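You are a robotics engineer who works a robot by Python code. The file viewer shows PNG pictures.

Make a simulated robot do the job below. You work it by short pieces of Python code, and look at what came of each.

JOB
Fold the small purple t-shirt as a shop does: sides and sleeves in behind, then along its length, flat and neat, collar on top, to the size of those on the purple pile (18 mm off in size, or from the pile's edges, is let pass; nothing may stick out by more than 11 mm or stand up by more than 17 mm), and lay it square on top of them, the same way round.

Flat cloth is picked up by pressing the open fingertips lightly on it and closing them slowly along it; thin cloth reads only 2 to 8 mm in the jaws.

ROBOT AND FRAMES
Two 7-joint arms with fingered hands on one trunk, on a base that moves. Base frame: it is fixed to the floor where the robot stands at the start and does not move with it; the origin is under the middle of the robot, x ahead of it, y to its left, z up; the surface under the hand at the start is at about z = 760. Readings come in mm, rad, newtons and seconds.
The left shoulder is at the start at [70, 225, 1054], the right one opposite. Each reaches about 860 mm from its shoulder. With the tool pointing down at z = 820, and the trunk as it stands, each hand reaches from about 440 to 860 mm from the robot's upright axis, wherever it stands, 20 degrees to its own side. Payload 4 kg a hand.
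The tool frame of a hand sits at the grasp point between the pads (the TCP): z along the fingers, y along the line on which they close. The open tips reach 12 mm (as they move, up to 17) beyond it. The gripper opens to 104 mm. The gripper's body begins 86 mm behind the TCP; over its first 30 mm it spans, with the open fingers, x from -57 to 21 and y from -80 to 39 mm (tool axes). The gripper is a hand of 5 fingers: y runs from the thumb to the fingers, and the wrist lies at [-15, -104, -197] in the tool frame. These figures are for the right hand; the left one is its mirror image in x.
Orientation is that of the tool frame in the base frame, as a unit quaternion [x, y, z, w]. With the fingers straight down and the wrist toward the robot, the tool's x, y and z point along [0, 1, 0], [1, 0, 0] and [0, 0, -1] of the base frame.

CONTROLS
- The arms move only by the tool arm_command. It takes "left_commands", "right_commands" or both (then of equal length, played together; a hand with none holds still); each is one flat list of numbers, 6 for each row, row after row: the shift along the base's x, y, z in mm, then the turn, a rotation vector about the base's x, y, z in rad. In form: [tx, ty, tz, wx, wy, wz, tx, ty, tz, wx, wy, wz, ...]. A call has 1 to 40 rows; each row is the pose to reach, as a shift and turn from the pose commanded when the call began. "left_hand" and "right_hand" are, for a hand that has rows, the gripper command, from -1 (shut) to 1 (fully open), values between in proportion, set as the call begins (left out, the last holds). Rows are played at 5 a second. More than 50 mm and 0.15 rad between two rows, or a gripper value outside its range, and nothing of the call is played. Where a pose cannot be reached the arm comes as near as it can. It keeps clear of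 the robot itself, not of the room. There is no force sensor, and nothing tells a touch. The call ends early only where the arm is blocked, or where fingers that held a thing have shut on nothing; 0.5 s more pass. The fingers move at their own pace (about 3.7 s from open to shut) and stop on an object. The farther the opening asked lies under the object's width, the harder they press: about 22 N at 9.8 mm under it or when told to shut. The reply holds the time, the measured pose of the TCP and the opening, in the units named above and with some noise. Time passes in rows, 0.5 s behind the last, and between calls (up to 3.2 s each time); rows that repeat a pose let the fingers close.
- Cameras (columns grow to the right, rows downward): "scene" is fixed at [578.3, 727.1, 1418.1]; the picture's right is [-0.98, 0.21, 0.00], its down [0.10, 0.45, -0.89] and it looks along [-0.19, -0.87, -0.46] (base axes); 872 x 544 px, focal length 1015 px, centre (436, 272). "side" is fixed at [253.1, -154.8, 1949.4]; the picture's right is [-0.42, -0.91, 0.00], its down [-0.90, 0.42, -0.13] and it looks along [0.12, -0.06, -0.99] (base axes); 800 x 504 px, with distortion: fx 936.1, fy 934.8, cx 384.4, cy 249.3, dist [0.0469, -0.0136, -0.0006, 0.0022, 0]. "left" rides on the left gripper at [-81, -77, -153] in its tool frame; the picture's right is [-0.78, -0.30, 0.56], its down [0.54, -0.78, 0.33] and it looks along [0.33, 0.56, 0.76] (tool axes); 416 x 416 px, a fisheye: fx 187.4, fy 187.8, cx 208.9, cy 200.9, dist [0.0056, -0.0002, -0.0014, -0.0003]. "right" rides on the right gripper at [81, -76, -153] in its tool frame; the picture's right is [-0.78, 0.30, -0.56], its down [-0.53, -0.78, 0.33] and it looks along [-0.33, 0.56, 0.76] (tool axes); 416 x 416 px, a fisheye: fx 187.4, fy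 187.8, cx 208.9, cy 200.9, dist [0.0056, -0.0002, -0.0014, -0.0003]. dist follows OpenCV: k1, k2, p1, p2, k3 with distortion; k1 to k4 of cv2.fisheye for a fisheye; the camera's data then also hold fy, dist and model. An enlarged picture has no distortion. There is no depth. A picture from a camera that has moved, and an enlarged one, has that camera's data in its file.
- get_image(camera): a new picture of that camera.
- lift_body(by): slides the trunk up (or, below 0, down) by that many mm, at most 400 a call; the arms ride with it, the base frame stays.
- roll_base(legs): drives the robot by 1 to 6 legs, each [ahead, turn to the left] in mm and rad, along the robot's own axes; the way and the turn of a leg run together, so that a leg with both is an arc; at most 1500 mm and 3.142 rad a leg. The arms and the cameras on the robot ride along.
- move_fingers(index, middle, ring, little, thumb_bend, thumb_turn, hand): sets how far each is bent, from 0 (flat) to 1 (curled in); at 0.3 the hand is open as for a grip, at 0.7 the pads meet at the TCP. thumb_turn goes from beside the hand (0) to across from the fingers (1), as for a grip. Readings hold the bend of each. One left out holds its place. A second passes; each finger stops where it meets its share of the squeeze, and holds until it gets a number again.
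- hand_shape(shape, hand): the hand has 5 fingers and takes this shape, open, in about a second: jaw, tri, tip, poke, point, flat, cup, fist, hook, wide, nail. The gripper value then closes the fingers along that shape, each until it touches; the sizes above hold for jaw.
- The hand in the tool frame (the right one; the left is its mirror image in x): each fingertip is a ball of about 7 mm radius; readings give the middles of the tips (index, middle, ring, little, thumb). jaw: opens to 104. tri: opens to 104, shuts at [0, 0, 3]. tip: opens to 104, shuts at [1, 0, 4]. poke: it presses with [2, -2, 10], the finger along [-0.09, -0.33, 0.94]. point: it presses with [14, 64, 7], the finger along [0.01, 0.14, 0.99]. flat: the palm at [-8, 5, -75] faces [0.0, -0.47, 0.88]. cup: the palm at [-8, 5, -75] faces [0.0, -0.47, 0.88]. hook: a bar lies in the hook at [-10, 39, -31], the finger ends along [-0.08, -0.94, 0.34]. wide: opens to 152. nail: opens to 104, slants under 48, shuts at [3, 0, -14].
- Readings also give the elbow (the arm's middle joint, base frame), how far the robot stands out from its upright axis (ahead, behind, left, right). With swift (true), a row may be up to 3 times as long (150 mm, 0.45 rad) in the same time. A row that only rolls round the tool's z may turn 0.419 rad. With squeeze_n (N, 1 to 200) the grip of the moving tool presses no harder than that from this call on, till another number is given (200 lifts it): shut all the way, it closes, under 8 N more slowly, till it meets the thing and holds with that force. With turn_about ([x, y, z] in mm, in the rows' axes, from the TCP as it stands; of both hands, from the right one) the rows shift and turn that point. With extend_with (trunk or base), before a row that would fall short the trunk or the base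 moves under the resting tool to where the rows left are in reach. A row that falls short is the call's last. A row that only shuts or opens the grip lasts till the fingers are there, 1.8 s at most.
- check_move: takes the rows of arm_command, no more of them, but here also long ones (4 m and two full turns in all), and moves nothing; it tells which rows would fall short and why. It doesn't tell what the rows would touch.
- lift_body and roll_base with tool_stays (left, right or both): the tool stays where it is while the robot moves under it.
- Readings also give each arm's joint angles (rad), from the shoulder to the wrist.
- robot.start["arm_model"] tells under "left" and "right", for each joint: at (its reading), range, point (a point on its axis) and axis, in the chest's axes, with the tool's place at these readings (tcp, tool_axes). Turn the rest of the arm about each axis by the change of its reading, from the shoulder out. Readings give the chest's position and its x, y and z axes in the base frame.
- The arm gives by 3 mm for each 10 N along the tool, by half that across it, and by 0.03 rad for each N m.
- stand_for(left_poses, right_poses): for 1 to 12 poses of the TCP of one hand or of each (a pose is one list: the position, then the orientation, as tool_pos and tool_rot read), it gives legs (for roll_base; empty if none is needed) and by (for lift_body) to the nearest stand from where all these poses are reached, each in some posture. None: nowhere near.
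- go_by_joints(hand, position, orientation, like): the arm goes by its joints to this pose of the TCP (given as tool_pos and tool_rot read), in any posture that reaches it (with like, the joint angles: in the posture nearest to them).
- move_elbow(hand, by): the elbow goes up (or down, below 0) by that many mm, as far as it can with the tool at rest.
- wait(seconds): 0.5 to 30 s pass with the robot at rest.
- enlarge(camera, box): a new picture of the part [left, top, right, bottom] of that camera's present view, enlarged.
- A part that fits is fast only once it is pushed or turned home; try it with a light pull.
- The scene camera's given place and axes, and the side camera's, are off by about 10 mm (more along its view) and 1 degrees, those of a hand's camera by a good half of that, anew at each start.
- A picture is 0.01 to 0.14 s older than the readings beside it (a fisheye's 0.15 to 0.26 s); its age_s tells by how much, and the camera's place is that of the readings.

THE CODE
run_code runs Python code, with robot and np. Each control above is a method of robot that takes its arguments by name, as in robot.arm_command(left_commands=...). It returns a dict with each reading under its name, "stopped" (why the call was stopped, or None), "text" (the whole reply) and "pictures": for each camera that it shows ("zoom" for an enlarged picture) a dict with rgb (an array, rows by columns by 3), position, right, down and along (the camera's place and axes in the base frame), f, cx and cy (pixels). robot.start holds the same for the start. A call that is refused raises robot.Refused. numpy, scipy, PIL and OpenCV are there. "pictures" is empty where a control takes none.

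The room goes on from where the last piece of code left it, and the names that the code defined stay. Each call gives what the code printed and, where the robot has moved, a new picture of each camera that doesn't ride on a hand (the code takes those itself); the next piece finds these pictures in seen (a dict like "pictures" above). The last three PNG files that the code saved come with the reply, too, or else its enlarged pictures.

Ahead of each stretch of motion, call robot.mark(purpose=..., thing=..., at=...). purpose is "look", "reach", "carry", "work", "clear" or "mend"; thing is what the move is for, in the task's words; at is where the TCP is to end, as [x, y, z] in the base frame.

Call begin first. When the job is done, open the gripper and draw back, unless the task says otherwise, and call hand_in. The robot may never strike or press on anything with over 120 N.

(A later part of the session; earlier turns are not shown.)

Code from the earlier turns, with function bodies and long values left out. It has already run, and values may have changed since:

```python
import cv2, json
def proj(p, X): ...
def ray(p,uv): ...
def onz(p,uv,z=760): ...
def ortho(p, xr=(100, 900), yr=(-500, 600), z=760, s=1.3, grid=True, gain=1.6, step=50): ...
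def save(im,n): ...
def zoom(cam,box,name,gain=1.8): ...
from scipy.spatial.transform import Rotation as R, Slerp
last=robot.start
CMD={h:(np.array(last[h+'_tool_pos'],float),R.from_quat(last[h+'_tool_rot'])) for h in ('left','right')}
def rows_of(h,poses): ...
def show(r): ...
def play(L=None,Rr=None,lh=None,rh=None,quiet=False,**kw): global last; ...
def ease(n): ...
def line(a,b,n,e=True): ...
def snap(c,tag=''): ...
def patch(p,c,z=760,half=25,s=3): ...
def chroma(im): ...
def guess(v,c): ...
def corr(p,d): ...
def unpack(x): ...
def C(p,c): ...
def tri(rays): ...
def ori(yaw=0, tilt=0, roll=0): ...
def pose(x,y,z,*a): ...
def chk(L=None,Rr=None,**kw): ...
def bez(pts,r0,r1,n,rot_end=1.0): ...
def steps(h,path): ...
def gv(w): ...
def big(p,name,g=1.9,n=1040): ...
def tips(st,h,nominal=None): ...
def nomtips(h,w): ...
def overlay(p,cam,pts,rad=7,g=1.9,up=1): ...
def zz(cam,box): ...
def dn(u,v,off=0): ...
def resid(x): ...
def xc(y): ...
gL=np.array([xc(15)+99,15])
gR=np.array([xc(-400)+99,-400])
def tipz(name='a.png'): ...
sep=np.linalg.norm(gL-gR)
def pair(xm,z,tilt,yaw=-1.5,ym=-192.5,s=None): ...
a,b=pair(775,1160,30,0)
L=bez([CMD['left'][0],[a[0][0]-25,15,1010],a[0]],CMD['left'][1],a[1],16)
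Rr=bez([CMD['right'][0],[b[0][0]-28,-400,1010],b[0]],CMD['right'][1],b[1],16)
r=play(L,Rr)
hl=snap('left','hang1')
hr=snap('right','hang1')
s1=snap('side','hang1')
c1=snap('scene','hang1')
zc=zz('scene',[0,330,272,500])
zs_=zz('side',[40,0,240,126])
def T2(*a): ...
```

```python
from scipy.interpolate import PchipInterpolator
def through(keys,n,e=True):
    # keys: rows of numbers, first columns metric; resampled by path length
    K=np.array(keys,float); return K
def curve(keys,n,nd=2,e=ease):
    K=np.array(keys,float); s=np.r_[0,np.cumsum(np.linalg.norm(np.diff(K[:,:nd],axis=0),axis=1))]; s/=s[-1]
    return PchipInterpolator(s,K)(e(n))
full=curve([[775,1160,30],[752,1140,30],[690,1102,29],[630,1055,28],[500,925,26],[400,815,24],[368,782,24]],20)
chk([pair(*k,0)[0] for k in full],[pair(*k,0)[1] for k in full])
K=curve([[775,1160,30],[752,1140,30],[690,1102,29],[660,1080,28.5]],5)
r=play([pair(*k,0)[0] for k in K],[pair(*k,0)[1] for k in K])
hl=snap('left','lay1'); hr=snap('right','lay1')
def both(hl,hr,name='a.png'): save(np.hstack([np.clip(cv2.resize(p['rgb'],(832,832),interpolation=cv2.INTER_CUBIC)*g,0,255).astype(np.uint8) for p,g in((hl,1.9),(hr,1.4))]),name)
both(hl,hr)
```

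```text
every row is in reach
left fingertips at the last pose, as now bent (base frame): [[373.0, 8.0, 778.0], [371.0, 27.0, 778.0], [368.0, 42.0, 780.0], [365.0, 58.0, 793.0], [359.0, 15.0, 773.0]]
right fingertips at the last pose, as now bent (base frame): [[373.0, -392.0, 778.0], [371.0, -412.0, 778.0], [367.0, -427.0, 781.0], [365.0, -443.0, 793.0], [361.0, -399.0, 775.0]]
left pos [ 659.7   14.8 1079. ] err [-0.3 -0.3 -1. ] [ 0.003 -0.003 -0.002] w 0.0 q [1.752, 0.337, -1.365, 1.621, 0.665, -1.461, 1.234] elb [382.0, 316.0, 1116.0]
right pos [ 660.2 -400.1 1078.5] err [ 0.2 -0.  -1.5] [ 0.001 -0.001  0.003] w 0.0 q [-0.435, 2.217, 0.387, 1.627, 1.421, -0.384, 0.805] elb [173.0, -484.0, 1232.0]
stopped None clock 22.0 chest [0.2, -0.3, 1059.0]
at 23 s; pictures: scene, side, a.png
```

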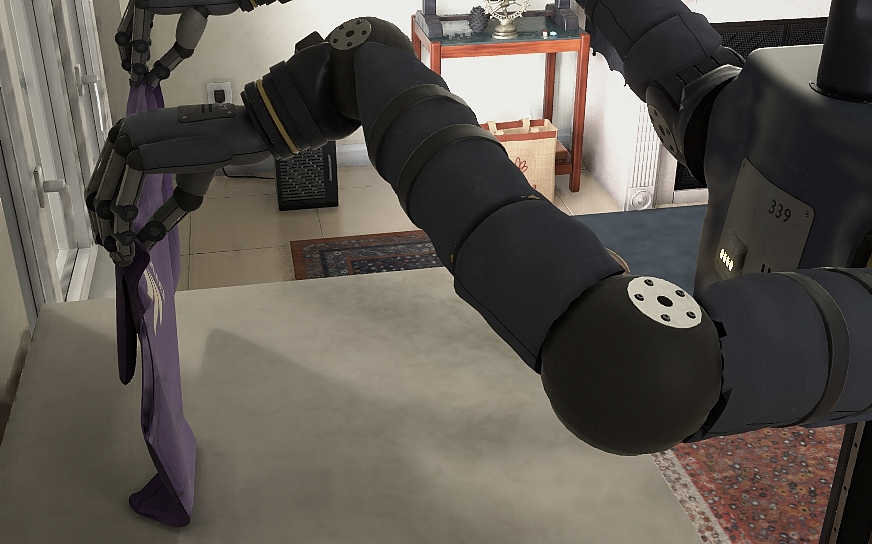

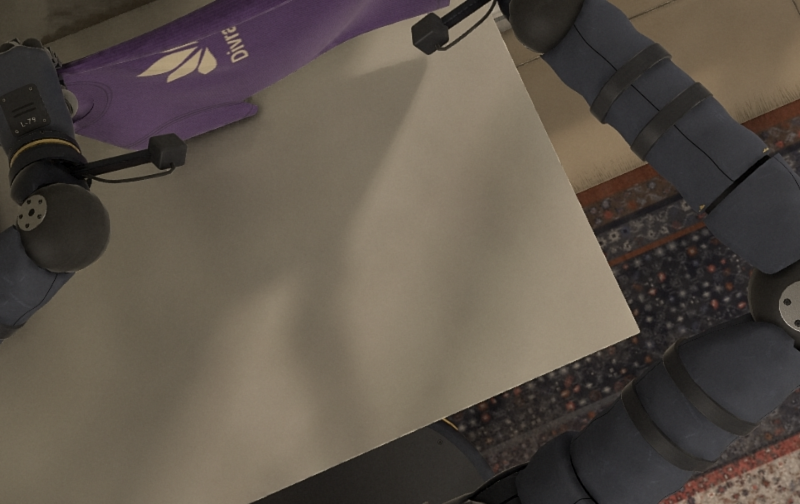

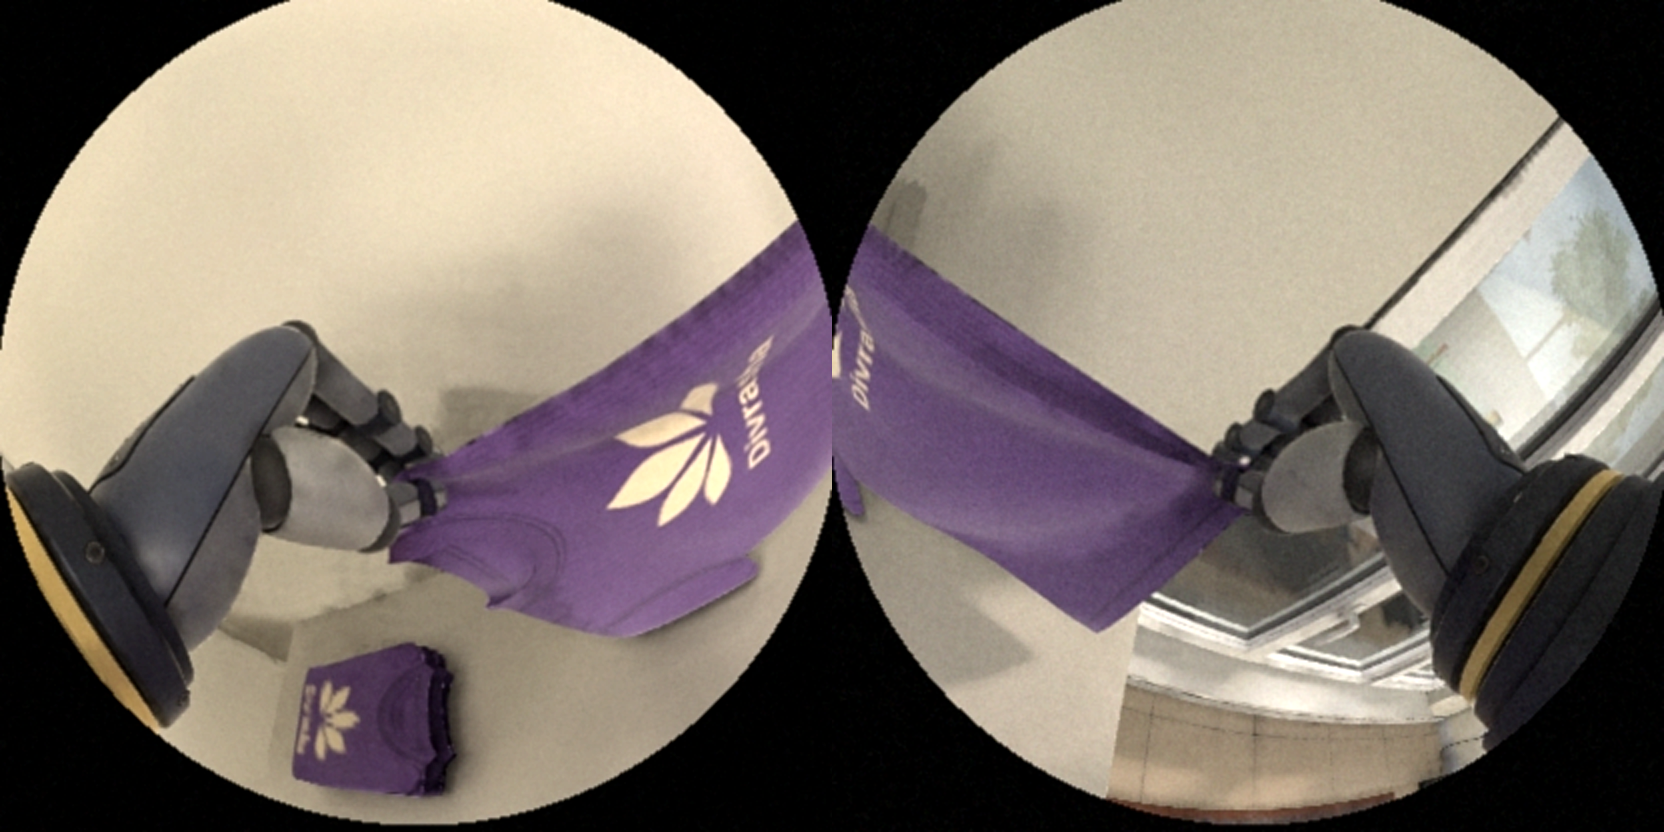

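```python
K=curve([[660,1080,28.5],[578,1020,28],[480,925,26],[380,822,24],[342,783,24]],18)
L=[pair(*k,0)[0] for k in K]; Rr=[pair(*k,0)[1] for k in K]
t=chk(L,Rr)
if t.startswith('every'):
    r=play(L,Rr)
    hl=snap('left','lay2'); hr=snap('right','lay2'); both(hl,hr)
```

```text
left hand would fall short: row 17, 18 (row 17: the arm would meet the robot's body; short by 9.0 mm and 0.0 rad; the last pose is in reach with the trunk moved by 100.0 mm; with extend_with the robot looks for a place from which the rows are in reach)
left fingertips at the last pose, as now bent (base frame): [[347.0, 8.0, 779.0], [345.0, 27.0, 779.0], [342.0, 42.0, 781.0], [339.0, 58.0, 794.0], [333.0, 15.0, 774.0]]
right fingertips at the last pose, as now bent (base frame): [[347.0, -392.0, 779.0], [345.0, -412.0, 779.0], [341.0, -427.0, 782.0], [339.0, -443.0, 794.0], [335.0, -399.0, 776.0]]
at 24 s; pictures: scene, side
```

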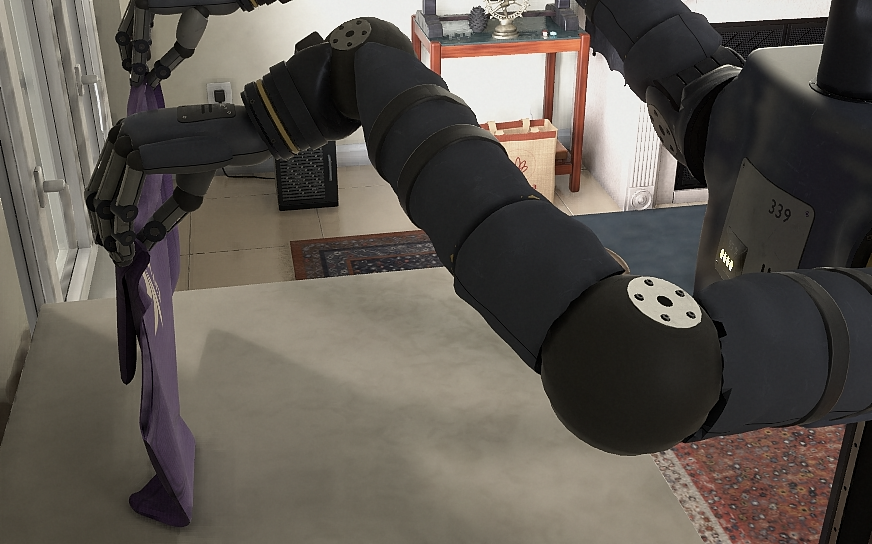

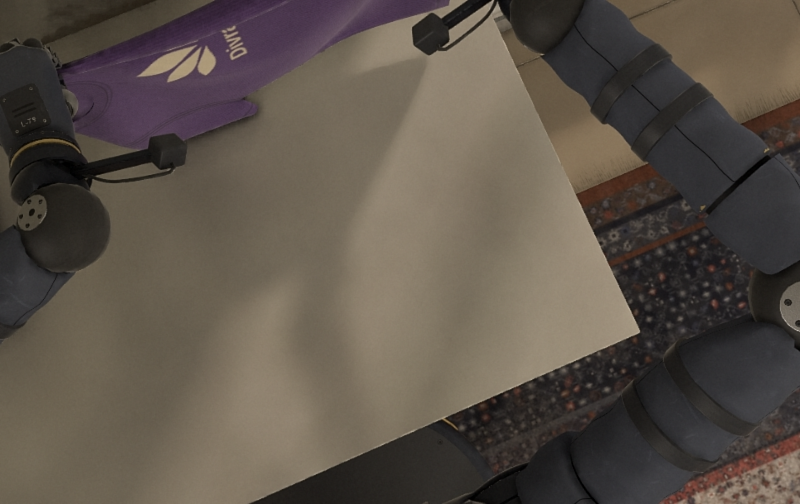

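```python
BASE=np.array([1.4,1.2,0.004])
def emu(ps_,B,dz=0):
    out=[]
    Rb=R.from_euler('z',B[2]); Rc=R.from_euler('z',BASE[2])
    for p,r in ps_:
        q=Rc.apply(Rb.inv().apply(np.array(p)-[B[0],B[1],dz]))+[BASE[0],BASE[1],0]
        out.append((q,Rc*Rb.inv()*r))
    return out
def chkB(L,Rr,B,dz=0,tag=''):
    a={'left_commands':rows_of('left',emu(L,B,dz)),'right_commands':rows_of('right',emu(Rr,B,dz))}
    try: t=robot.check_move(**a)['text']
    except robot.Refused as e: t='REFUSED '+str(e)
    print(tag,np.round(B,2),dz,'->',' / '.join(l[:230] for l in t.split('\n') if 'fingertips' not in l))
s1L=[pair(500,925,26,0)[0],pair(342,783,24,0)[0],pair(315,795,24,0)[0],pose(400,0,880),pose(690,-55,830),pose(690,-55,772),pose(525,-55,930),pose(360,-55,790,0,15)]
s1R=[pair(500,925,26,0)[1],pair(342,783,24,0)[1],pair(315,795,24,0)[1],pose(400,-400,880),pose(588,-405,830),pose(588,-405,772),pose(525,-405,840),pose(462,-405,790,0,15)]
def st3(opt):
    xl,xr=(362,482) if opt=='X' else (482,362)
    yl,yr={'X':(-90,90),'Y':(-90,90),'Z':(-90,-90)}[opt]
    L=[pose(xl,-200,900,yl/2),pose(xl,-405,860,yl),pose(xl,-405,775,yl),pose(xl,-180,960,yl),pose(xl,35,795,yl),pose(xl,-175,870,yl),pose(xl,-175,778,yl),pose(xl,-100,1050,yl)]
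    Rr=[pose(xr,-500,900,yr/2),pose(xr,-405,860,yr),pose(xr,-405,775,yr),pose(xr,-180,960,yr),pose(xr,35,795,yr),pose(xr,-175,870,yr),pose(xr,-175,778,yr),pose(xr,-100,1050,yr)]
    return L,Rr
for B in ([-80,0,0],[-80,10,-0.3],[-80,15,-0.45],[-50,10,-0.35]):
    chkB(s1L,s1R,B,tag='s1')
    for o in 'XYZ': chkB(*st3(o),B,tag=o)
```

```text
s1 [-80   0   0] 0 -> left hand would fall short: row 5, 6 (row 5: the arm is stretched; short by 11.0 mm and 0.0 rad; another posture of the arm reaches the last pose; with extend_with the robot looks for a place from which the rows are in reach)
X [-80   0   0] 0 -> left hand would fall short: row 2, 3, 4 (row 2: the arm would meet the robot's body; short by 80.0 mm and 0.297 rad; another posture of the arm reaches the last pose; with extend_with the robot looks for a place from which the row / right hand would fall short: row 3, 4, 5, 6, 7, 8 (row 3: joint 1, 5 at its end (1 is at the shoulder); short by 60.0 mm and 0.0 rad; another posture of the arm reaches the last pose; with extend_with the robot looks for a place f
Y [-80   0   0] 0 -> left hand would fall short: row 2, 3, 4 (row 2: the arm would meet the robot's body; short by 125.0 mm and 0.471 rad; another posture of the arm reaches the last pose; with extend_with the robot looks for a place from which the ro
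Z [-80   0   0] 0 -> left hand would fall short: row 2, 3, 4 (row 2: the arm would meet the robot's body; short by 125.0 mm and 0.471 rad; another posture of the arm reaches the last pose; with extend_with the robot looks for a place from which the ro / right hand would fall short: row 4, 5, 6, 7, 8 (row 4: joint 2, 6 at its end (1 is at the shoulder); short by 36.0 mm and 0.0 rad; the last pose is in reach with the trunk moved by -50.0 mm; with extend_with the robot looks for a 
s1 [-80.   10.   -0.3] 0 -> left hand would fall short: row 3, 4 (row 3: joint 4, 6 at its end (1 is at the shoulder); short by 11.0 mm and 0.0 rad; another posture of the arm reaches the last pose; with extend_with the robot looks for a place from which the / right hand would fall short: row 5, 6, 7 (row 5: joint 1, 2 at its end (1 is at the shoulder); short by 79.0 mm and 0.0 rad; another posture of the arm reaches the last pose; with extend_with the robot looks for a place from which
X [-80.   10.   -0.3] 0 -> right hand would fall short: row 1, 2, 3, 4, 5, 6, 7, 8 (row 1: joint 1, 5 at its end (1 is at the shoulder); short by 17.0 mm and 0.105 rad; another posture of the arm reaches the last pose; with extend_with the robot looks for a
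Y [-80.   10.   -0.3] 0 -> left hand would fall short: row 2, 3, 4 (row 2: the arm is stretched; short by 33.0 mm and 0.122 rad; another posture of the arm reaches the last pose; with extend_with the robot looks for a place from which the rows are in reach) / right hand would fall short: row 3, 5, 6, 7, 8 (row 3: joint 1, 5 at its end (1 is at the shoulder); short by 33.0 mm and 0.0 rad; the last pose is in reach with the trunk moved by 50.0 mm; with extend_with the robot looks for a p
Z [-80.   10.   -0.3] 0 -> left hand would fall short: row 2, 3, 4 (row 2: the arm is stretched; short by 33.0 mm and 0.122 rad; another posture of the arm reaches the last pose; with extend_with the robot looks for a place from which the rows are in reach) / right hand would fall short: row 3, 4, 5, 6, 7, 8 (row 3: joint 1, 2 at its end (1 is at the shoulder); short by 48.0 mm and 0.0 rad; the last pose is in reach with the trunk moved by 150.0 mm; with extend_with the robot looks for
s1 [-80.    15.    -0.45] 0 -> left hand would fall short: row 2, 3, 4 (row 2: joint 4, 6 at its end (1 is at the shoulder); short by 107.0 mm and 0.017 rad; another posture of the arm reaches the last pose; with extend_with the robot looks for a place from whi / right hand would fall short: row 5, 6, 7, 8 (row 5: joint 1, 2 at its end (1 is at the shoulder); short by 153.0 mm and 0.0 rad; another posture of the arm reaches the last pose; with extend_with the robot looks for a place from w
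X [-80.    15.    -0.45] 0 -> right hand would fall short: row 1, 2, 3, 4, 5, 6, 7, 8 (row 1: joint 1, 2 at its end (1 is at the shoulder); short by 65.0 mm and 0.314 rad; the last pose is in reach with the trunk moved by 200.0 mm; with extend_with the robot l
Y [-80.    15.    -0.45] 0 -> left hand would fall short: row 3 (row 3: the arm is stretched; short by 42.0 mm and 0.0 rad; another posture of the arm reaches the last pose; with extend_with the robot looks for a place from which the rows are in reach) / right hand would fall short: row 2, 3, 4, 5, 6, 7, 8 (row 2: joint 1, 2, 5 at its end (1 is at the shoulder); short by 43.0 mm and 0.332 rad; the last pose is in reach with the trunk moved by 150.0 mm; with extend_with the robot l
Z [-80.    15.    -0.45] 0 -> left hand would fall short: row 3 (row 3: the arm is stretched; short by 42.0 mm and 0.0 rad; another posture of the arm reaches the last pose; with extend_with the robot looks for a place from which the rows are in reach) / right hand would fall short: row 2, 3, 4, 5, 6, 7, 8 (row 2: joint 1, 2 at its end (1 is at the shoulder); short by 42.0 mm and 0.314 rad; the last pose is in reach with the trunk moved by 150.0 mm; with extend_with the robot look
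s1 [-50.    10.    -0.35] 0 -> left hand would fall short: row 2, 3, 4 (row 2: joint 4, 6 at its end (1 is at the shoulder); short by 112.0 mm and 0.017 rad; another posture of the arm reaches the last pose; with extend_with the robot looks for a place from whi / right hand would fall short: row 5, 6, 7 (row 5: joint 1, 2 at its end (1 is at the shoulder); short by 75.0 mm and 0.0 rad; another posture of the arm reaches the last pose; with extend_with the robot looks for a place from which
X [-50.    10.    -0.35] 0 -> right hand would fall short: row 1, 2, 3, 4, 5, 6, 7, 8 (row 1: joint 1, 2, 5 at its end (1 is at the shoulder); short by 8.0 mm and 0.052 rad; the last pose is in reach with the trunk moved by 200.0 mm; with extend_with the robot
Y [-50.    10.    -0.35] 0 -> left hand would fall short: row 2, 3 (row 2: the arm would meet the robot's body; short by 3.0 mm and 0.017 rad; another posture of the arm reaches the last pose; with extend_with the robot looks for a place from which the rows ar / right hand would fall short: row 3, 5, 6, 7, 8 (row 3: joint 1, 5 at its end (1 is at the shoulder); short by 20.0 mm and 0.0 rad; the last pose is in reach with the trunk moved by 100.0 mm; with extend_with the robot looks for a 
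Z [-50.    10.    -0.35] 0 -> left hand would fall short: row 2, 3 (row 2: the arm would meet the robot's body; short by 3.0 mm and 0.017 rad; another posture of the arm reaches the last pose; with extend_with the robot looks for a place from which the rows ar / right hand would fall short: row 3, 4, 5, 6, 7, 8 (row 3: joint 1, 2 at its end (1 is at the shoulder); short by 51.0 mm and 0.0 rad; the last pose is in reach with the trunk moved by 150.0 mm; with extend_with the robot looks for
at 24 s; pictures: scene, side
```

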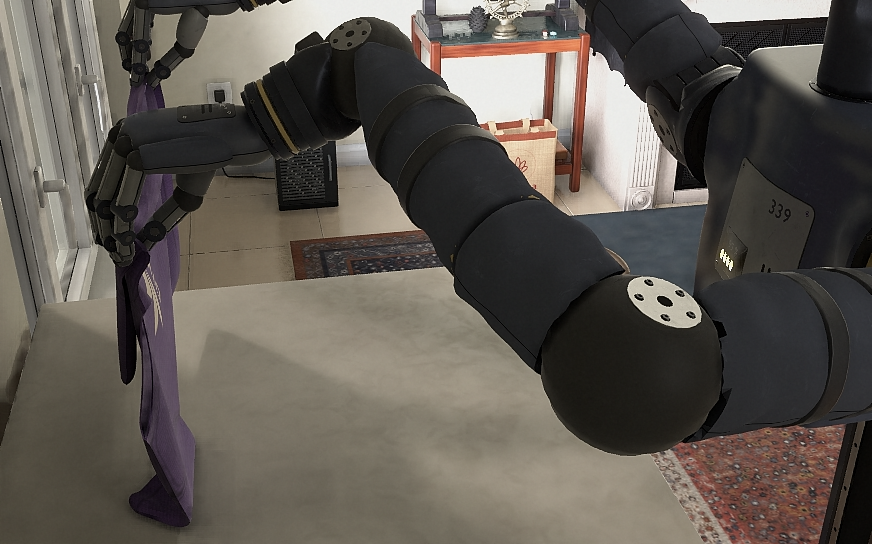

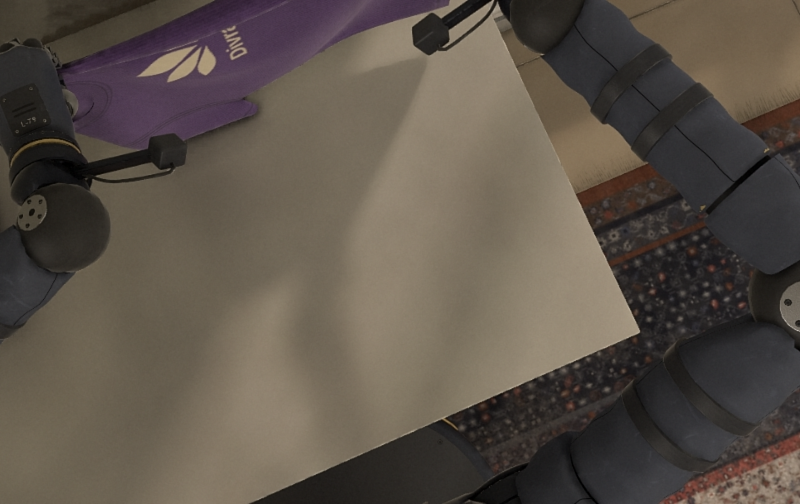

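```python
AM=robot.start['arm_model']
def rod(a,t):
    K=np.array([[0,-a[2],a[1]],[a[2],0,-a[0]],[-a[1],a[0],0]]); return np.eye(3)+np.sin(t)*K+(1-np.cos(t))*K@K
def fk(h,q):
    m=AM[h]; Rm=np.eye(3); t=np.zeros(3); pts=[]; axs=[]
    for i in range(7):
        a=np.array(m['axis'][i]); a=a/np.linalg.norm(a); p=np.array(m['point'][i])
        pts.append(Rm@p+t); axs.append(Rm@a)
        Ri=rod(a,q[i]-m['at'][i]); t=Rm@(p-Ri@p)+t; Rm=Rm@Ri
    return Rm@np.array(m['tcp'])+t, Rm@np.array(m['tool_axes']).T, np.array(pts), np.array(axs)
for h in('left','right'):
    p,Rm,pts,_=fk(h,last[h+'_joint angles']); print(p+last['chest position'],last[h+'_tool_pos'],pts[3]+last['chest position'],last[h+'_elbow'])
def tochest(ps_,B,dz):
    Rb=R.from_euler('z',B[2]); return (Rb.inv().apply(np.array(ps_[0])-[B[0],B[1],1059+dz])-[0,0,4.8], (Rb.inv()*ps_[1]).as_matrix())
def ik(h,tp,tR,q0,it=60):
    lim=np.array(AM[h]['range']); mid=lim.mean(1); hw=(lim[:,1]-lim[:,0])/2; q=np.array(q0,float)
    for k in range(it):
        p,Rm,pts,axs=fk(h,q)
        e=np.r_[(tp-p)/300,R.from_matrix(tR@Rm.T).as_rotvec()]
        J=np.vstack([np.cross(axs,p-pts).T/300,axs.T])
        Ji=J.T@np.linalg.inv(J@J.T+1e-4*np.eye(6))
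        g=-((q-mid)/hw)**7/hw*0.5
        dq=Ji@e+((np.eye(7)-Ji@J)@g if k<it-8 else 0)
        n=np.abs(dq).max(); q=np.clip(q+dq*min(1,0.3/max(n,1e-9)),lim[:,0],lim[:,1])
    p,Rm,pts,axs=fk(h,q)
    err=np.linalg.norm(tp-p)+300*R.from_matrix(tR@Rm.T).magnitude()
    return q,err,np.minimum(q-lim[:,0],lim[:,1]-q),pts
QN=np.array([1.36,0.5,-1.4,1.6,0.8,-1.36,1.0])
def track(h,seq,B,dz,q0=QN,verbose=True):
    q=np.array(q0); out=[]
    for s in seq:
        q,err,mg,pts=ik(h,*tochest(s,B,dz),q); out.append((q,err,mg.min(),pts))
        if verbose: print(h[0],np.round(s[0]),'err',round(err,1),'margin',round(mg.min(),2),'j',mg.argmin()+1,np.round(q,2),'elb',np.round(pts[3]),'wr',np.round(pts[5]))
    return out
def st3(opt,sh=125):
    xl,xr=(362,482) if opt=='X' else (482,362)
    yl,yr=-90,90
    f=lambda x,y:[pose(x,-405+sh,775,y),pose(x,-180+sh,960,y),pose(x,35+sh,795,y),pose(x,-175+sh,778,y),pose(x,-100+sh,1050,y)]
    return f(xl,yl),f(xr,yr)
for o in 'XY':
  for dz in (0,100):
    print(o,dz); a,b=st3(o); track('left',a,[0,0,0],dz); track('right',b,[0,0,0],dz)
```

```text
[ 659.79050817   15.29046168 1073.66374335] [659.7, 14.8, 1079.0] [ 382.03746287  315.47913899 1115.36228392] [382.0, 316.0, 1116.0]
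[ 660.14528507 -400.24595086 1073.77031937] [660.2, -400.1, 1078.5] [ 173.06803939 -484.09075485 1232.02900653] [173.0, -484.0, 1232.0]
X 0
l [ 362. -280.  775.] err 0.0 margin 0.19 j 2 [ 1.27 -0.22 -1.54  1.42  1.23 -0.97  0.06] elb [ 374.  135. -100.] wr [ 377. -175.  -92.]
l [362. -55. 960.] err 0.0 margin 0.46 j 4 [ 1.59  0.44 -1.26  2.05  1.69 -1.2   0.07] elb [377. 348.   7.] wr [377.  50.  93.]
l [362. 160. 795.] err 0.0 margin 0.28 j 4 [ 1.11  1.17 -1.29  2.24  1.71 -1.02 -0.64] elb [203. 522. -65.] wr [377. 265. -72.]
l [362. -50. 778.] err 0.0 margin 0.44 j 4 [ 1.15  0.49 -1.41  2.07  1.25 -1.06 -0.04] elb [ 346.  362. -124.] wr [377.  55. -89.]
l [ 362.   25. 1050.] err 0.0 margin 0.49 j 4 [ 1.73  0.64 -1.11  2.03  2.   -1.35 -0.06] elb [341. 407.  49.] wr [377. 130. 183.]
r [ 482. -280.  775.] err 0.0 margin 0.78 j 6 [ 1.12  1.13 -1.24  1.65  1.97 -1.23 -1.2 ] elb [ 216. -515.  -68.] wr [ 497. -384.  -91.]
r [482. -55. 960.] err 0.0 margin 0.69 j 6 [ 1.55  0.65 -1.24  1.74  1.9  -1.31 -0.47] elb [ 343. -411.   -5.] wr [ 497. -159.   94.]
r [482. 160. 795.] err 0.0 margin 0.5 j 2 [ 1.32  0.09 -1.44  1.4   1.51 -1.01 -0.34] elb [ 391. -236.  -84.] wr [497.  56. -71.]
r [482. -50. 778.] err 0.0 margin 0.76 j 4 [ 1.2   0.66 -1.33  1.75  1.64 -1.07 -0.61] elb [ 325. -413. -100.] wr [ 497. -154.  -88.]
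r [ 482.   25. 1050.] err 0.0 margin 0.63 j 6 [ 1.74  0.4  -1.22  1.53  1.95 -1.38 -0.35] elb [ 375. -335.   56.] wr [497. -79. 184.]
X 100
l [ 362. -280.  775.] err 0.0 margin 0.18 j 2 [ 1.01 -0.22 -1.55  1.28  1.06 -0.9  -0.09] elb [ 339.  132. -174.] wr [ 377. -175. -192.]
l [362. -55. 960.] err 0.0 margin 0.41 j 4 [ 1.33  0.45 -1.32  2.1   1.43 -1.15  0.03] elb [367. 353. -74.] wr [377.  50.  -7.]
l [362. 160. 795.] err 0.0 margin 0.41 j 4 [ 0.89  1.11 -1.35  2.11  1.54 -0.87 -0.76] elb [ 201.  512. -105.] wr [ 377.  265. -172.]
l [362. -50. 778.] err 0.0 margin 0.58 j 4 [ 0.89  0.47 -1.41  1.93  1.08 -0.99 -0.21] elb [ 308.  357. -193.] wr [ 377.   55. -189.]
l [ 362.   25. 1050.] err 0.0 margin 0.34 j 4 [ 1.48  0.68 -1.15  2.17  1.76 -1.26 -0.07] elb [337. 419. -21.] wr [377. 130.  83.]
r [ 482. -280.  775.] err 0.0 margin 0.92 j 6 [ 0.95  1.04 -1.27  1.51  1.93 -1.09 -1.35] elb [ 221. -500. -107.] wr [ 497. -385. -191.]
r [482. -55. 960.] err 0.0 margin 0.72 j 4 [ 1.33  0.68 -1.26  1.79  1.74 -1.2  -0.53] elb [ 333. -417.  -62.] wr [ 497. -159.   -6.]
r [482. 160. 795.] err 0.0 margin 0.46 j 2 [ 1.11  0.06 -1.45  1.28  1.38 -0.93 -0.47] elb [ 368. -226. -148.] wr [ 497.   56. -171.]
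r [482. -50. 778.] err 0.0 margin 0.89 j 4 [ 0.99  0.61 -1.33  1.62  1.52 -0.98 -0.75] elb [ 308. -399. -154.] wr [ 497. -154. -188.]
r [ 482.   25. 1050.] err 0.0 margin 0.73 j 6 [ 1.52  0.44 -1.24  1.67  1.78 -1.28 -0.35] elb [ 376. -349.  -13.] wr [497. -79.  84.]
Y 0
l [ 482. -280.  775.] err 0.0 margin 0.1 j 2 [ 1.33 -0.3  -1.51  0.92  1.57 -0.94 -0.45] elb [371. 108. -77.] wr [ 497. -175.  -92.]
l [482. -55. 960.] err 0.0 margin 0.77 j 6 [ 1.59  0.37 -1.29  1.61  1.8  -1.24 -0.32] elb [385. 326.   6.] wr [497.  50.  93.]
l [482. 160. 795.] err 0.0 margin 0.73 j 4 [ 1.18  0.92 -1.26  1.78  1.81 -1.16 -0.84] elb [270. 477. -81.] wr [497. 264. -72.]
l [482. -50. 778.] err 0.0 margin 0.8 j 2 [ 1.22  0.4  -1.36  1.63  1.51 -1.06 -0.44] elb [ 364.  335. -109.] wr [497.  55. -89.]
l [ 482.   25. 1050.] err 0.0 margin 0.6 j 6 [ 1.74  0.52 -1.21  1.59  2.   -1.41 -0.4 ] elb [360. 374.  50.] wr [497. 130. 183.]
r [ 362. -280.  775.] err 0.0 margin 0.43 j 4 [ 1.08  1.46 -1.34  2.09  1.99 -1.04 -1.15] elb [ 122. -551.  -28.] wr [ 377. -384.  -91.]
r [362. -55. 960.] err 0.0 margin 0.32 j 4 [ 1.55  0.8  -1.2   2.19  1.87 -1.23 -0.15] elb [ 314. -448.   -2.] wr [ 377. -159.   94.]
r [362. 160. 795.] err 0.0 margin 0.55 j 2 [ 1.3   0.15 -1.52  1.83  1.25 -1.01  0.11] elb [ 388. -254.  -91.] wr [377.  55. -71.]
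r [362. -50. 778.] err 0.0 margin 0.31 j 4 [ 1.18  0.82 -1.44  2.2   1.43 -0.97 -0.26] elb [ 292. -453.  -92.] wr [ 377. -154.  -88.]
r [ 362.   25. 1050.] err 0.0 margin 0.55 j 4 [ 1.77  0.49 -1.17  1.97  1.94 -1.3   0.01] elb [ 361. -365.   62.] wr [377. -79. 184.]
Y 100
l [ 482. -280.  775.] err 0.0 margin 0.03 j 2 [ 1.13 -0.37 -1.52  0.7   1.52 -0.85 -0.64] elb [ 343.   87. -131.] wr [ 497. -175. -192.]
l [482. -55. 960.] err 0.0 margin 0.79 j 2 [ 1.4   0.39 -1.35  1.66  1.64 -1.13 -0.36] elb [379. 333. -55.] wr [497.  50.  -7.]
l [482. 160. 795.] err 0.0 margin 0.85 j 4 [ 0.99  0.87 -1.28  1.67  1.72 -1.03 -0.98] elb [ 264.  464. -125.] wr [ 497.  264. -172.]
l [482. -50. 778.] err 0.0 margin 0.76 j 2 [ 1.02  0.36 -1.37  1.5   1.4  -0.97 -0.58] elb [ 341.  322. -167.] wr [ 497.   55. -189.]
l [ 482.   25. 1050.] err 0.0 margin 0.7 j 6 [ 1.51  0.57 -1.21  1.73  1.83 -1.31 -0.42] elb [357. 388. -17.] wr [497. 130.  83.]
r [ 362. -280.  775.] err 0.0 margin 0.57 j 4 [ 0.9   1.35 -1.42  1.95  1.91 -0.85 -1.29] elb [ 144. -542.  -60.] wr [ 377. -384. -191.]
r [362. -55. 960.] err 0.0 margin 0.27 j 4 [ 1.31  0.83 -1.29  2.24  1.62 -1.11 -0.21] elb [ 300. -456.  -59.] wr [ 377. -159.   -6.]
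r [362. 160. 795.] err 0.0 margin 0.55 j 2 [ 1.02  0.15 -1.52  1.72  1.05 -0.97 -0.03] elb [ 352. -254. -175.] wr [ 377.   56. -171.]
r [362. -50. 778.] err 0.0 margin 0.46 j 4 [ 0.92  0.78 -1.44  2.06  1.25 -0.88 -0.4 ] elb [ 269. -443. -153.] wr [ 377. -154. -188.]
r [ 362.   25. 1050.] err 0.0 margin 0.4 j 4 [ 1.53  0.53 -1.22  2.11  1.7  -1.22  0.02] elb [ 364. -375.  -10.] wr [377. -79.  84.]
at 24 s; pictures: none, as the robot has not moved
```

```python
YM=-67.5
def layK(n1=5,n2=18):
    A=[pair(660,1080+0*t,28.5,0,ym=-192.5+(YM+192.5)*t) for t in ease(n1)]
    K=curve([[660,1080,28.5],[578,1020,28],[480,925,26],[380,822,23],[342,783,22]],n2)
    A+=[pair(*k,0,ym=YM) for k in K]
    return [a[0] for a in A],[a[1] for a in A]
L,Rr=layK(2,10)
L+=[pair(315,795,18,0,ym=YM)[0],pose(400,120,880),pose(690,70,830),pose(690,70,772),pose(525,70,930),pose(360,70,790,0,15)]
Rr+=[pair(315,795,18,0,ym=YM)[1],pose(400,-280,880),pose(588,-280,830),pose(588,-280,772),pose(525,-280,840),pose(462,-280,790,0,15)]
for B,dz in (([0,0,0],100),([0,0,0],150),([-60,0,0],0),([-90,0,0],0),([-60,0,0],60)):
    chkB(L,Rr,B,dz)
```

```text
[0 0 0] 100 -> left hand would fall short: row 13, 14, 15 (row 13: joint 4 at its end (1 is at the shoulder); short by 7.0 mm and 0.017 rad; another posture of the arm reaches the last pose; with extend_with the robot looks for a place from whic / right hand would fall short: row 10, 11, 12, 13, 14, 16, 17, 18 (row 10: joint 1, 4 at its end (1 is at the shoulder); short by 15.0 mm and 0.0 rad; another posture of the arm reaches the last pose; with extend_with the robot look
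 [0 0 0] 150 -> right hand would fall short: row 9, 10, 11, 12, 13, 14, 15, 16, 17, 18 (row 9: joint 1, 2 at its end (1 is at the shoulder); short by 27.0 mm and 0.0 rad; another posture of the arm reaches the last pose; with extend_with the robo
 [-60   0   0] 0 -> left hand would fall short: row 10, 11, 12, 13, 14 (row 10: joint 4 at its end (1 is at the shoulder); short by 12.0 mm and 0.0 rad; another posture of the arm reaches the last pose; with extend_with the robot looks for a place fr / right hand would fall short: row 10, 11, 12, 13, 14 (row 10: joint 4 at its end (1 is at the shoulder); short by 12.0 mm and 0.0 rad; another posture of the arm reaches the last pose; with extend_with the robot looks for a place f
 [-90   0   0] 0 -> left hand would fall short: row 13 (row 13: joint 4 at its end (1 is at the shoulder); short by 25.0 mm and 0.052 rad; another posture of the arm reaches the last pose; with extend_with the robot looks for a place from which the r / right hand would fall short: row 13, 16 (row 13: joint 4 at its end (1 is at the shoulder); short by 25.0 mm and 0.052 rad; another posture of the arm reaches the last pose; with extend_with the robot looks for a place from which 
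 [-60   0   0] 60 -> left hand would fall short: row 13 (row 13: joint 4 at its end (1 is at the shoulder); short by 7.0 mm and 0.017 rad; another posture of the arm reaches the last pose; with extend_with the robot looks for a place from which the ro / right hand would fall short: row 12, 13, 14, 16, 17 (row 12: joint 1, 2 at its end (1 is at the shoulder); short by 10.0 mm and 0.0 rad; another posture of the arm reaches the last pose; with extend_with the robot looks for a plac
at 24 s; pictures: scene, side
```

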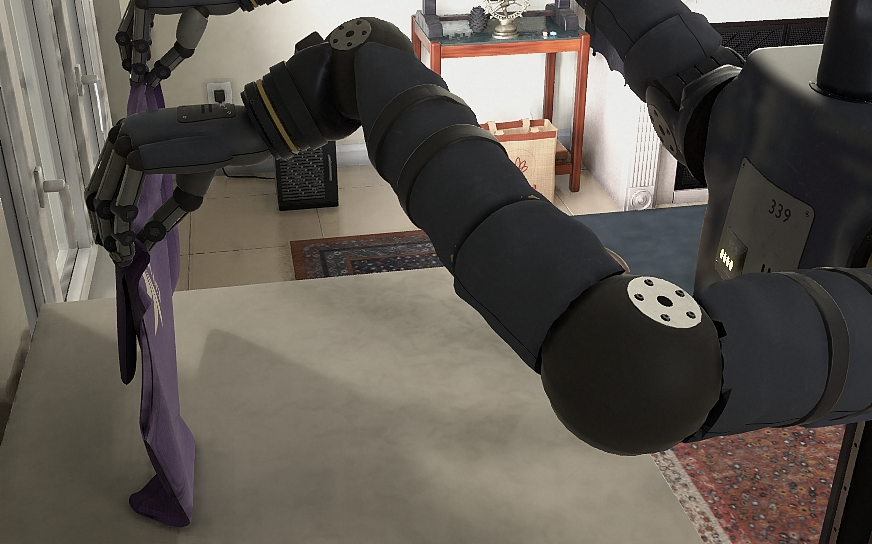

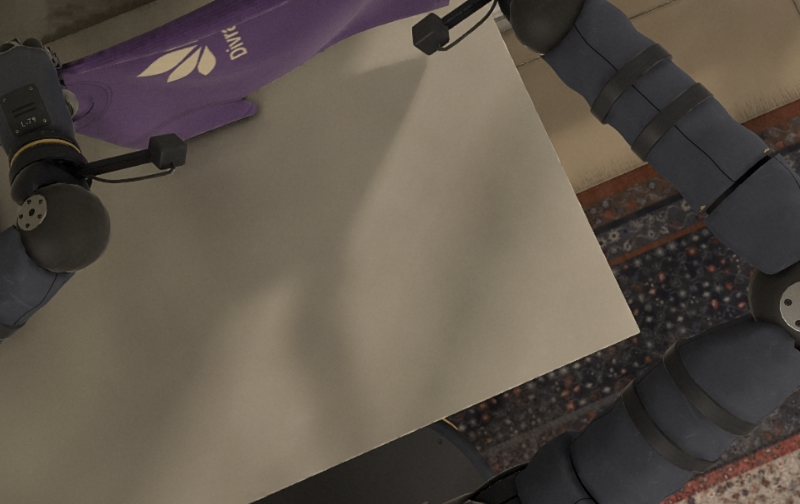

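```python
r=robot.roll_base(legs=[[-100,0]],tool_stays='both'); last=r; show(r); print(r['robot x, y, heading'])
def sync(r):
    global BASE
    for h in('left','right'): CMD[h]=(np.array(r[h+'_tool_pos'],float),R.from_quat(r[h+'_tool_rot']))
    BASE=np.array(r['robot x, y, heading'])
print(r['text'][:600])
old=dict(CMD); sync(r)
K=curve([[660,1080,-192.5,28.5],[657,1080,-130,28.5],[642,1072,-80,28.5],[615,1050,YM,28],[578,1020,YM,28],[480,925,YM,26],[380,822,YM,23],[342,783,YM,22]],26,nd=3)
A=[pair(k[0],k[1],k[3],0,ym=k[2]) for k in K]; L=[a[0] for a in A]; Rr=[a[1] for a in A]
print(steps('left',L),steps('right',Rr)); t=chk(L,Rr)
```

```text
left pos [ 660.6   15.1 1078.8] err [ 0.6  0.  -1.2] [ 0.003  0.    -0.001] w 0.0 q [1.744, 0.188, -1.386, 1.148, 0.682, -1.185, 1.047] elb [292.0, 268.0, 1115.0]
right pos [ 661.4 -399.3 1077.9] err [ 1.4  0.8 -2.1] [0.    0.002 0.004] w 0.0 q [-0.838, 2.386, 0.672, 1.157, 1.831, -0.377, 0.377] elb [166.0, -442.0, 1209.0]
stopped None clock 26.8 chest [-99.3, -0.3, 1059.7]
[-94.8, -4.1, -0.0]
clock: 26.8
left_tool_pos: [660.6, 15.1, 1078.8]
left_tool_rot: [0.686, 0.685, 0.175, 0.173]
left_gripper_width: 0.0
left_shape: jaw
left_bend: [0.68, 0.71, 0.72, 0.72, 0.69, 1.0]
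left_fingertips: [[-6.7, 3.9, 4.5], [12.3, 1.7, 3.7], [26.9, 0.3, 1.3], [42.7, 2.0, -11.8], [0.9, -11.4, 4.0]]
left_joint angles: [1.744, 0.188, -1.386, 1.148, 0.682, -1.185, 1.047]
left_elbow: [292.0, 268.0, 1115.0]
right_tool_pos: [661.4, -399.3, 1077.9]
right_tool_rot: [0.684, 0.687, 0.174, 0.173]
right_gripper_width: 0.0
right_shape: jaw
right_bend: [0.68, 0.71, 0.72, 0.72, 0.7, 1.0]
right_fingertips: [[7.4, 3.9,
(np.float64(26.4), 0.009) (np.float64(26.4), 0.009)
every row is in reach
left fingertips at the last pose, as now bent (base frame): [[347.0, 134.0, 780.0], [344.0, 153.0, 780.0], [341.0, 168.0, 782.0], [338.0, 184.0, 795.0], [332.0, 141.0, 775.0]]
right fingertips at the last pose, as now bent (base frame): [[347.0, -267.0, 781.0], [344.0, -287.0, 781.0], [340.0, -302.0, 783.0], [338.0, -318.0, 795.0], [334.0, -274.0, 777.0]]
at 27 s; pictures: scene, side
```

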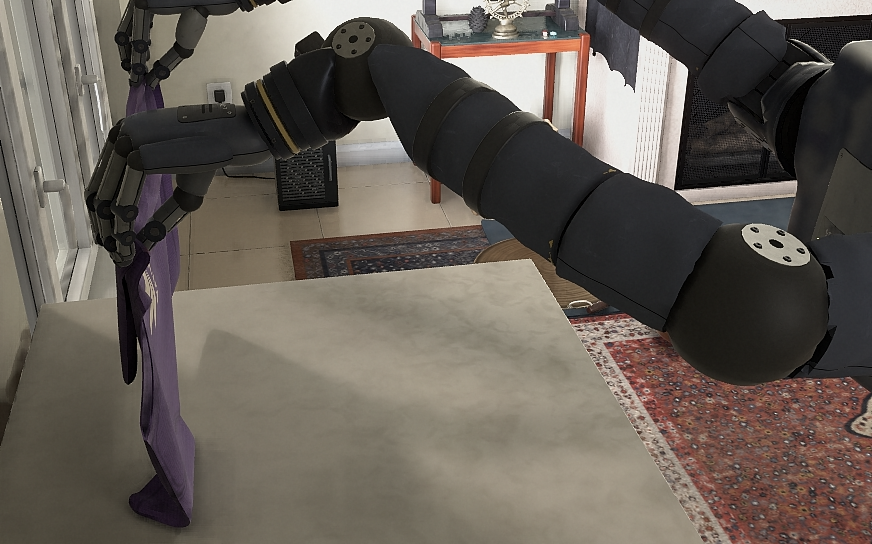

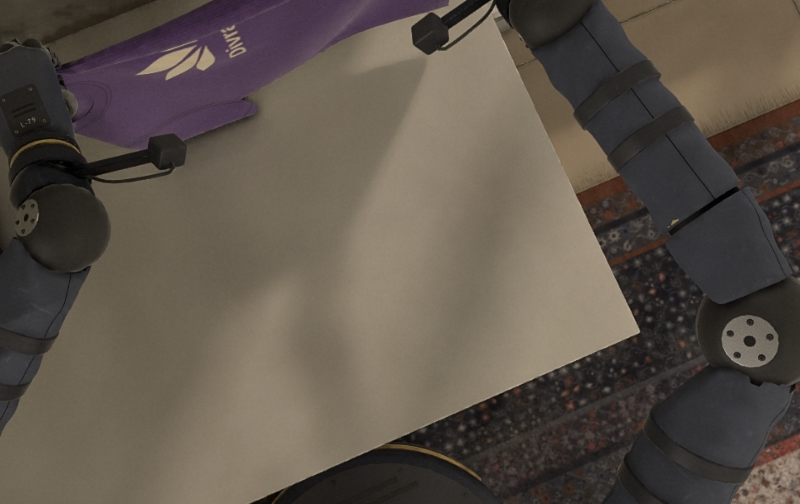

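```python
r=play(L,Rr)
hl=snap('left','lay2'); hr=snap('right','lay2'); both(hl,hr)
s1=snap('side','lay2'); save(ortho(C(s1,'side'),xr=(250,800),yr=(-380,260),z=765,s=1.8,gain=1.9),'o1.png')
```

```text
left pos [340.7 140.3 783.2] err [-1.3  0.2  0.2] [ 0.     0.003 -0.001] w 0.0 q [1.122, 0.869, -1.712, 2.468, -0.012, -1.592, 1.66] elb [174.0, 465.0, 954.0]
right pos [ 341.1 -275.3  783.8] err [-0.9 -0.2  0.8] [ 0.006 -0.     0.001] w 0.0 q [-1.009, 1.97, 0.29, 2.473, -0.164, -1.084, 2.039] elb [94.0, -527.0, 1110.0]
stopped None clock 33.3 chest [-99.7, -0.3, 1059.8]
at 34 s; pictures: scene, side, a.png, o1.png
```

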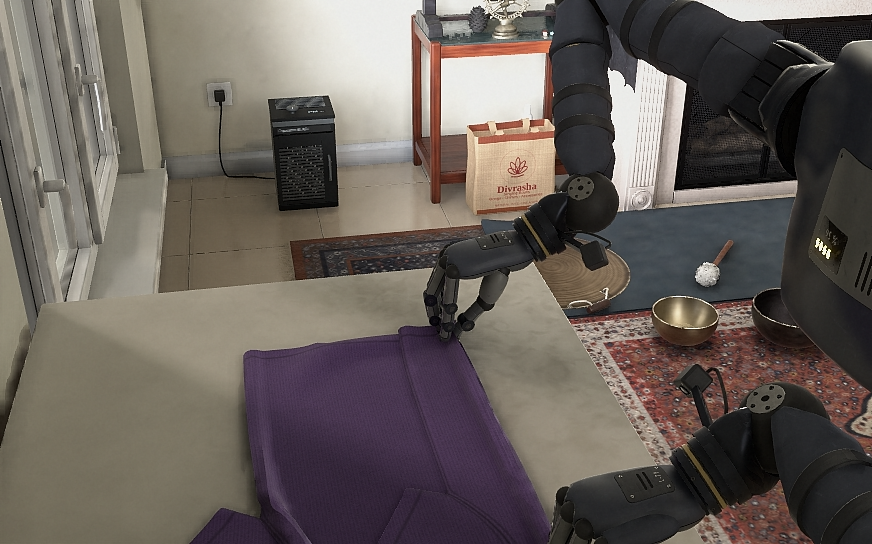

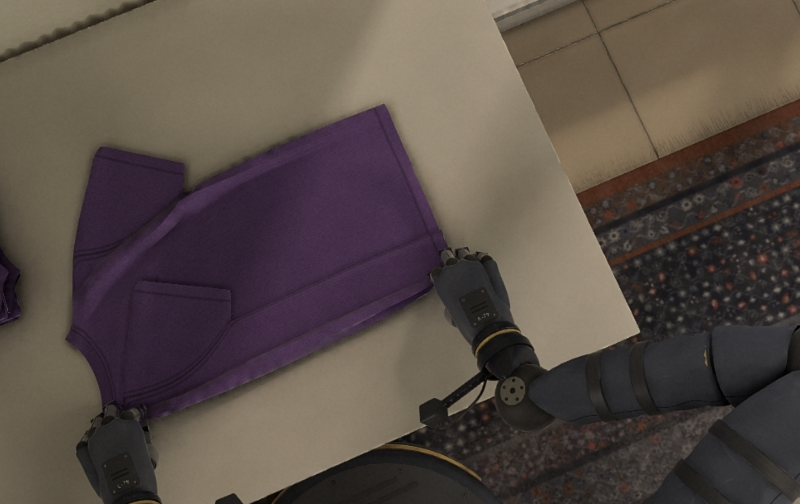

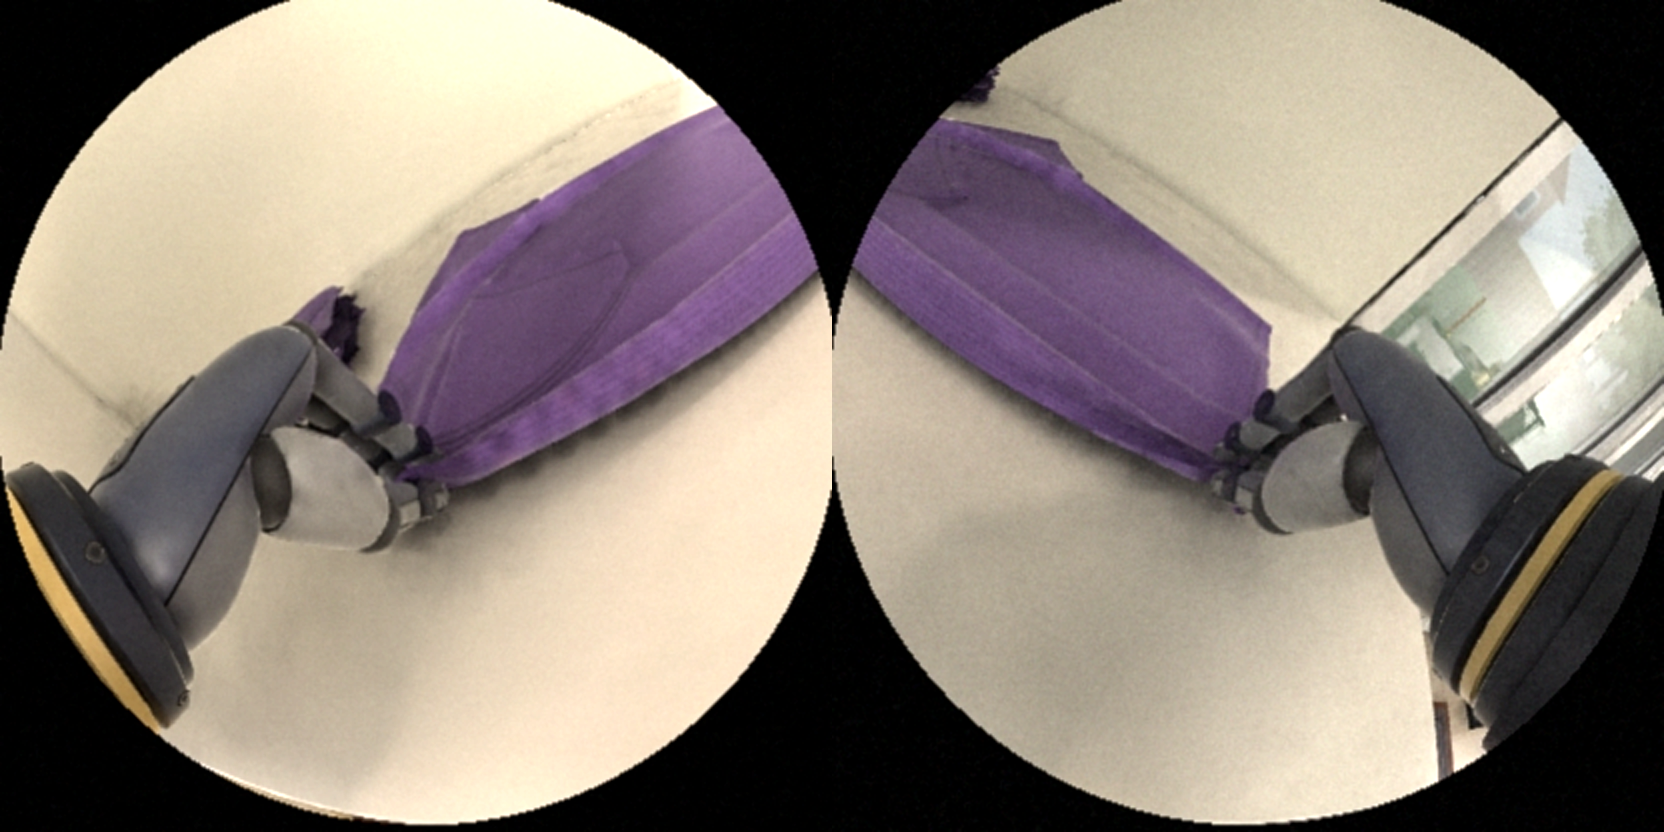

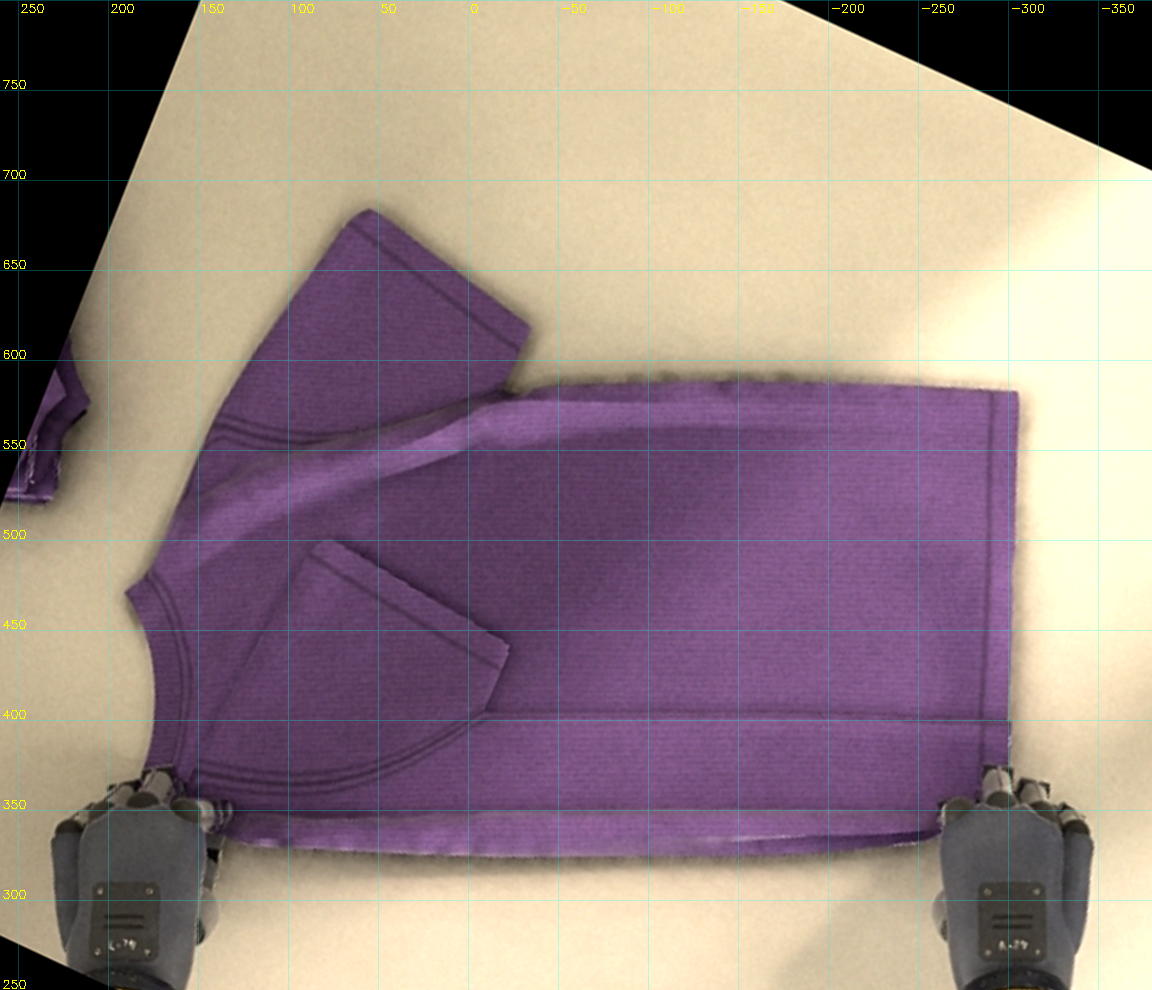

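```python
a=zz('scene',[180,310,520,544]); save(np.clip(a['rgb']*2.0,0,255).astype(np.uint8),'z1.png')
b=zz('side',[50,90,460,430]); save(ortho(C(b,'side'),xr=(300,700),yr=(-330,210),z=765,s=2.6,gain=2.2,step=20),'o1.png')
tipz('a.png');
```

```text
at 34 s; pictures: z1.png, o1.png, a.png
```

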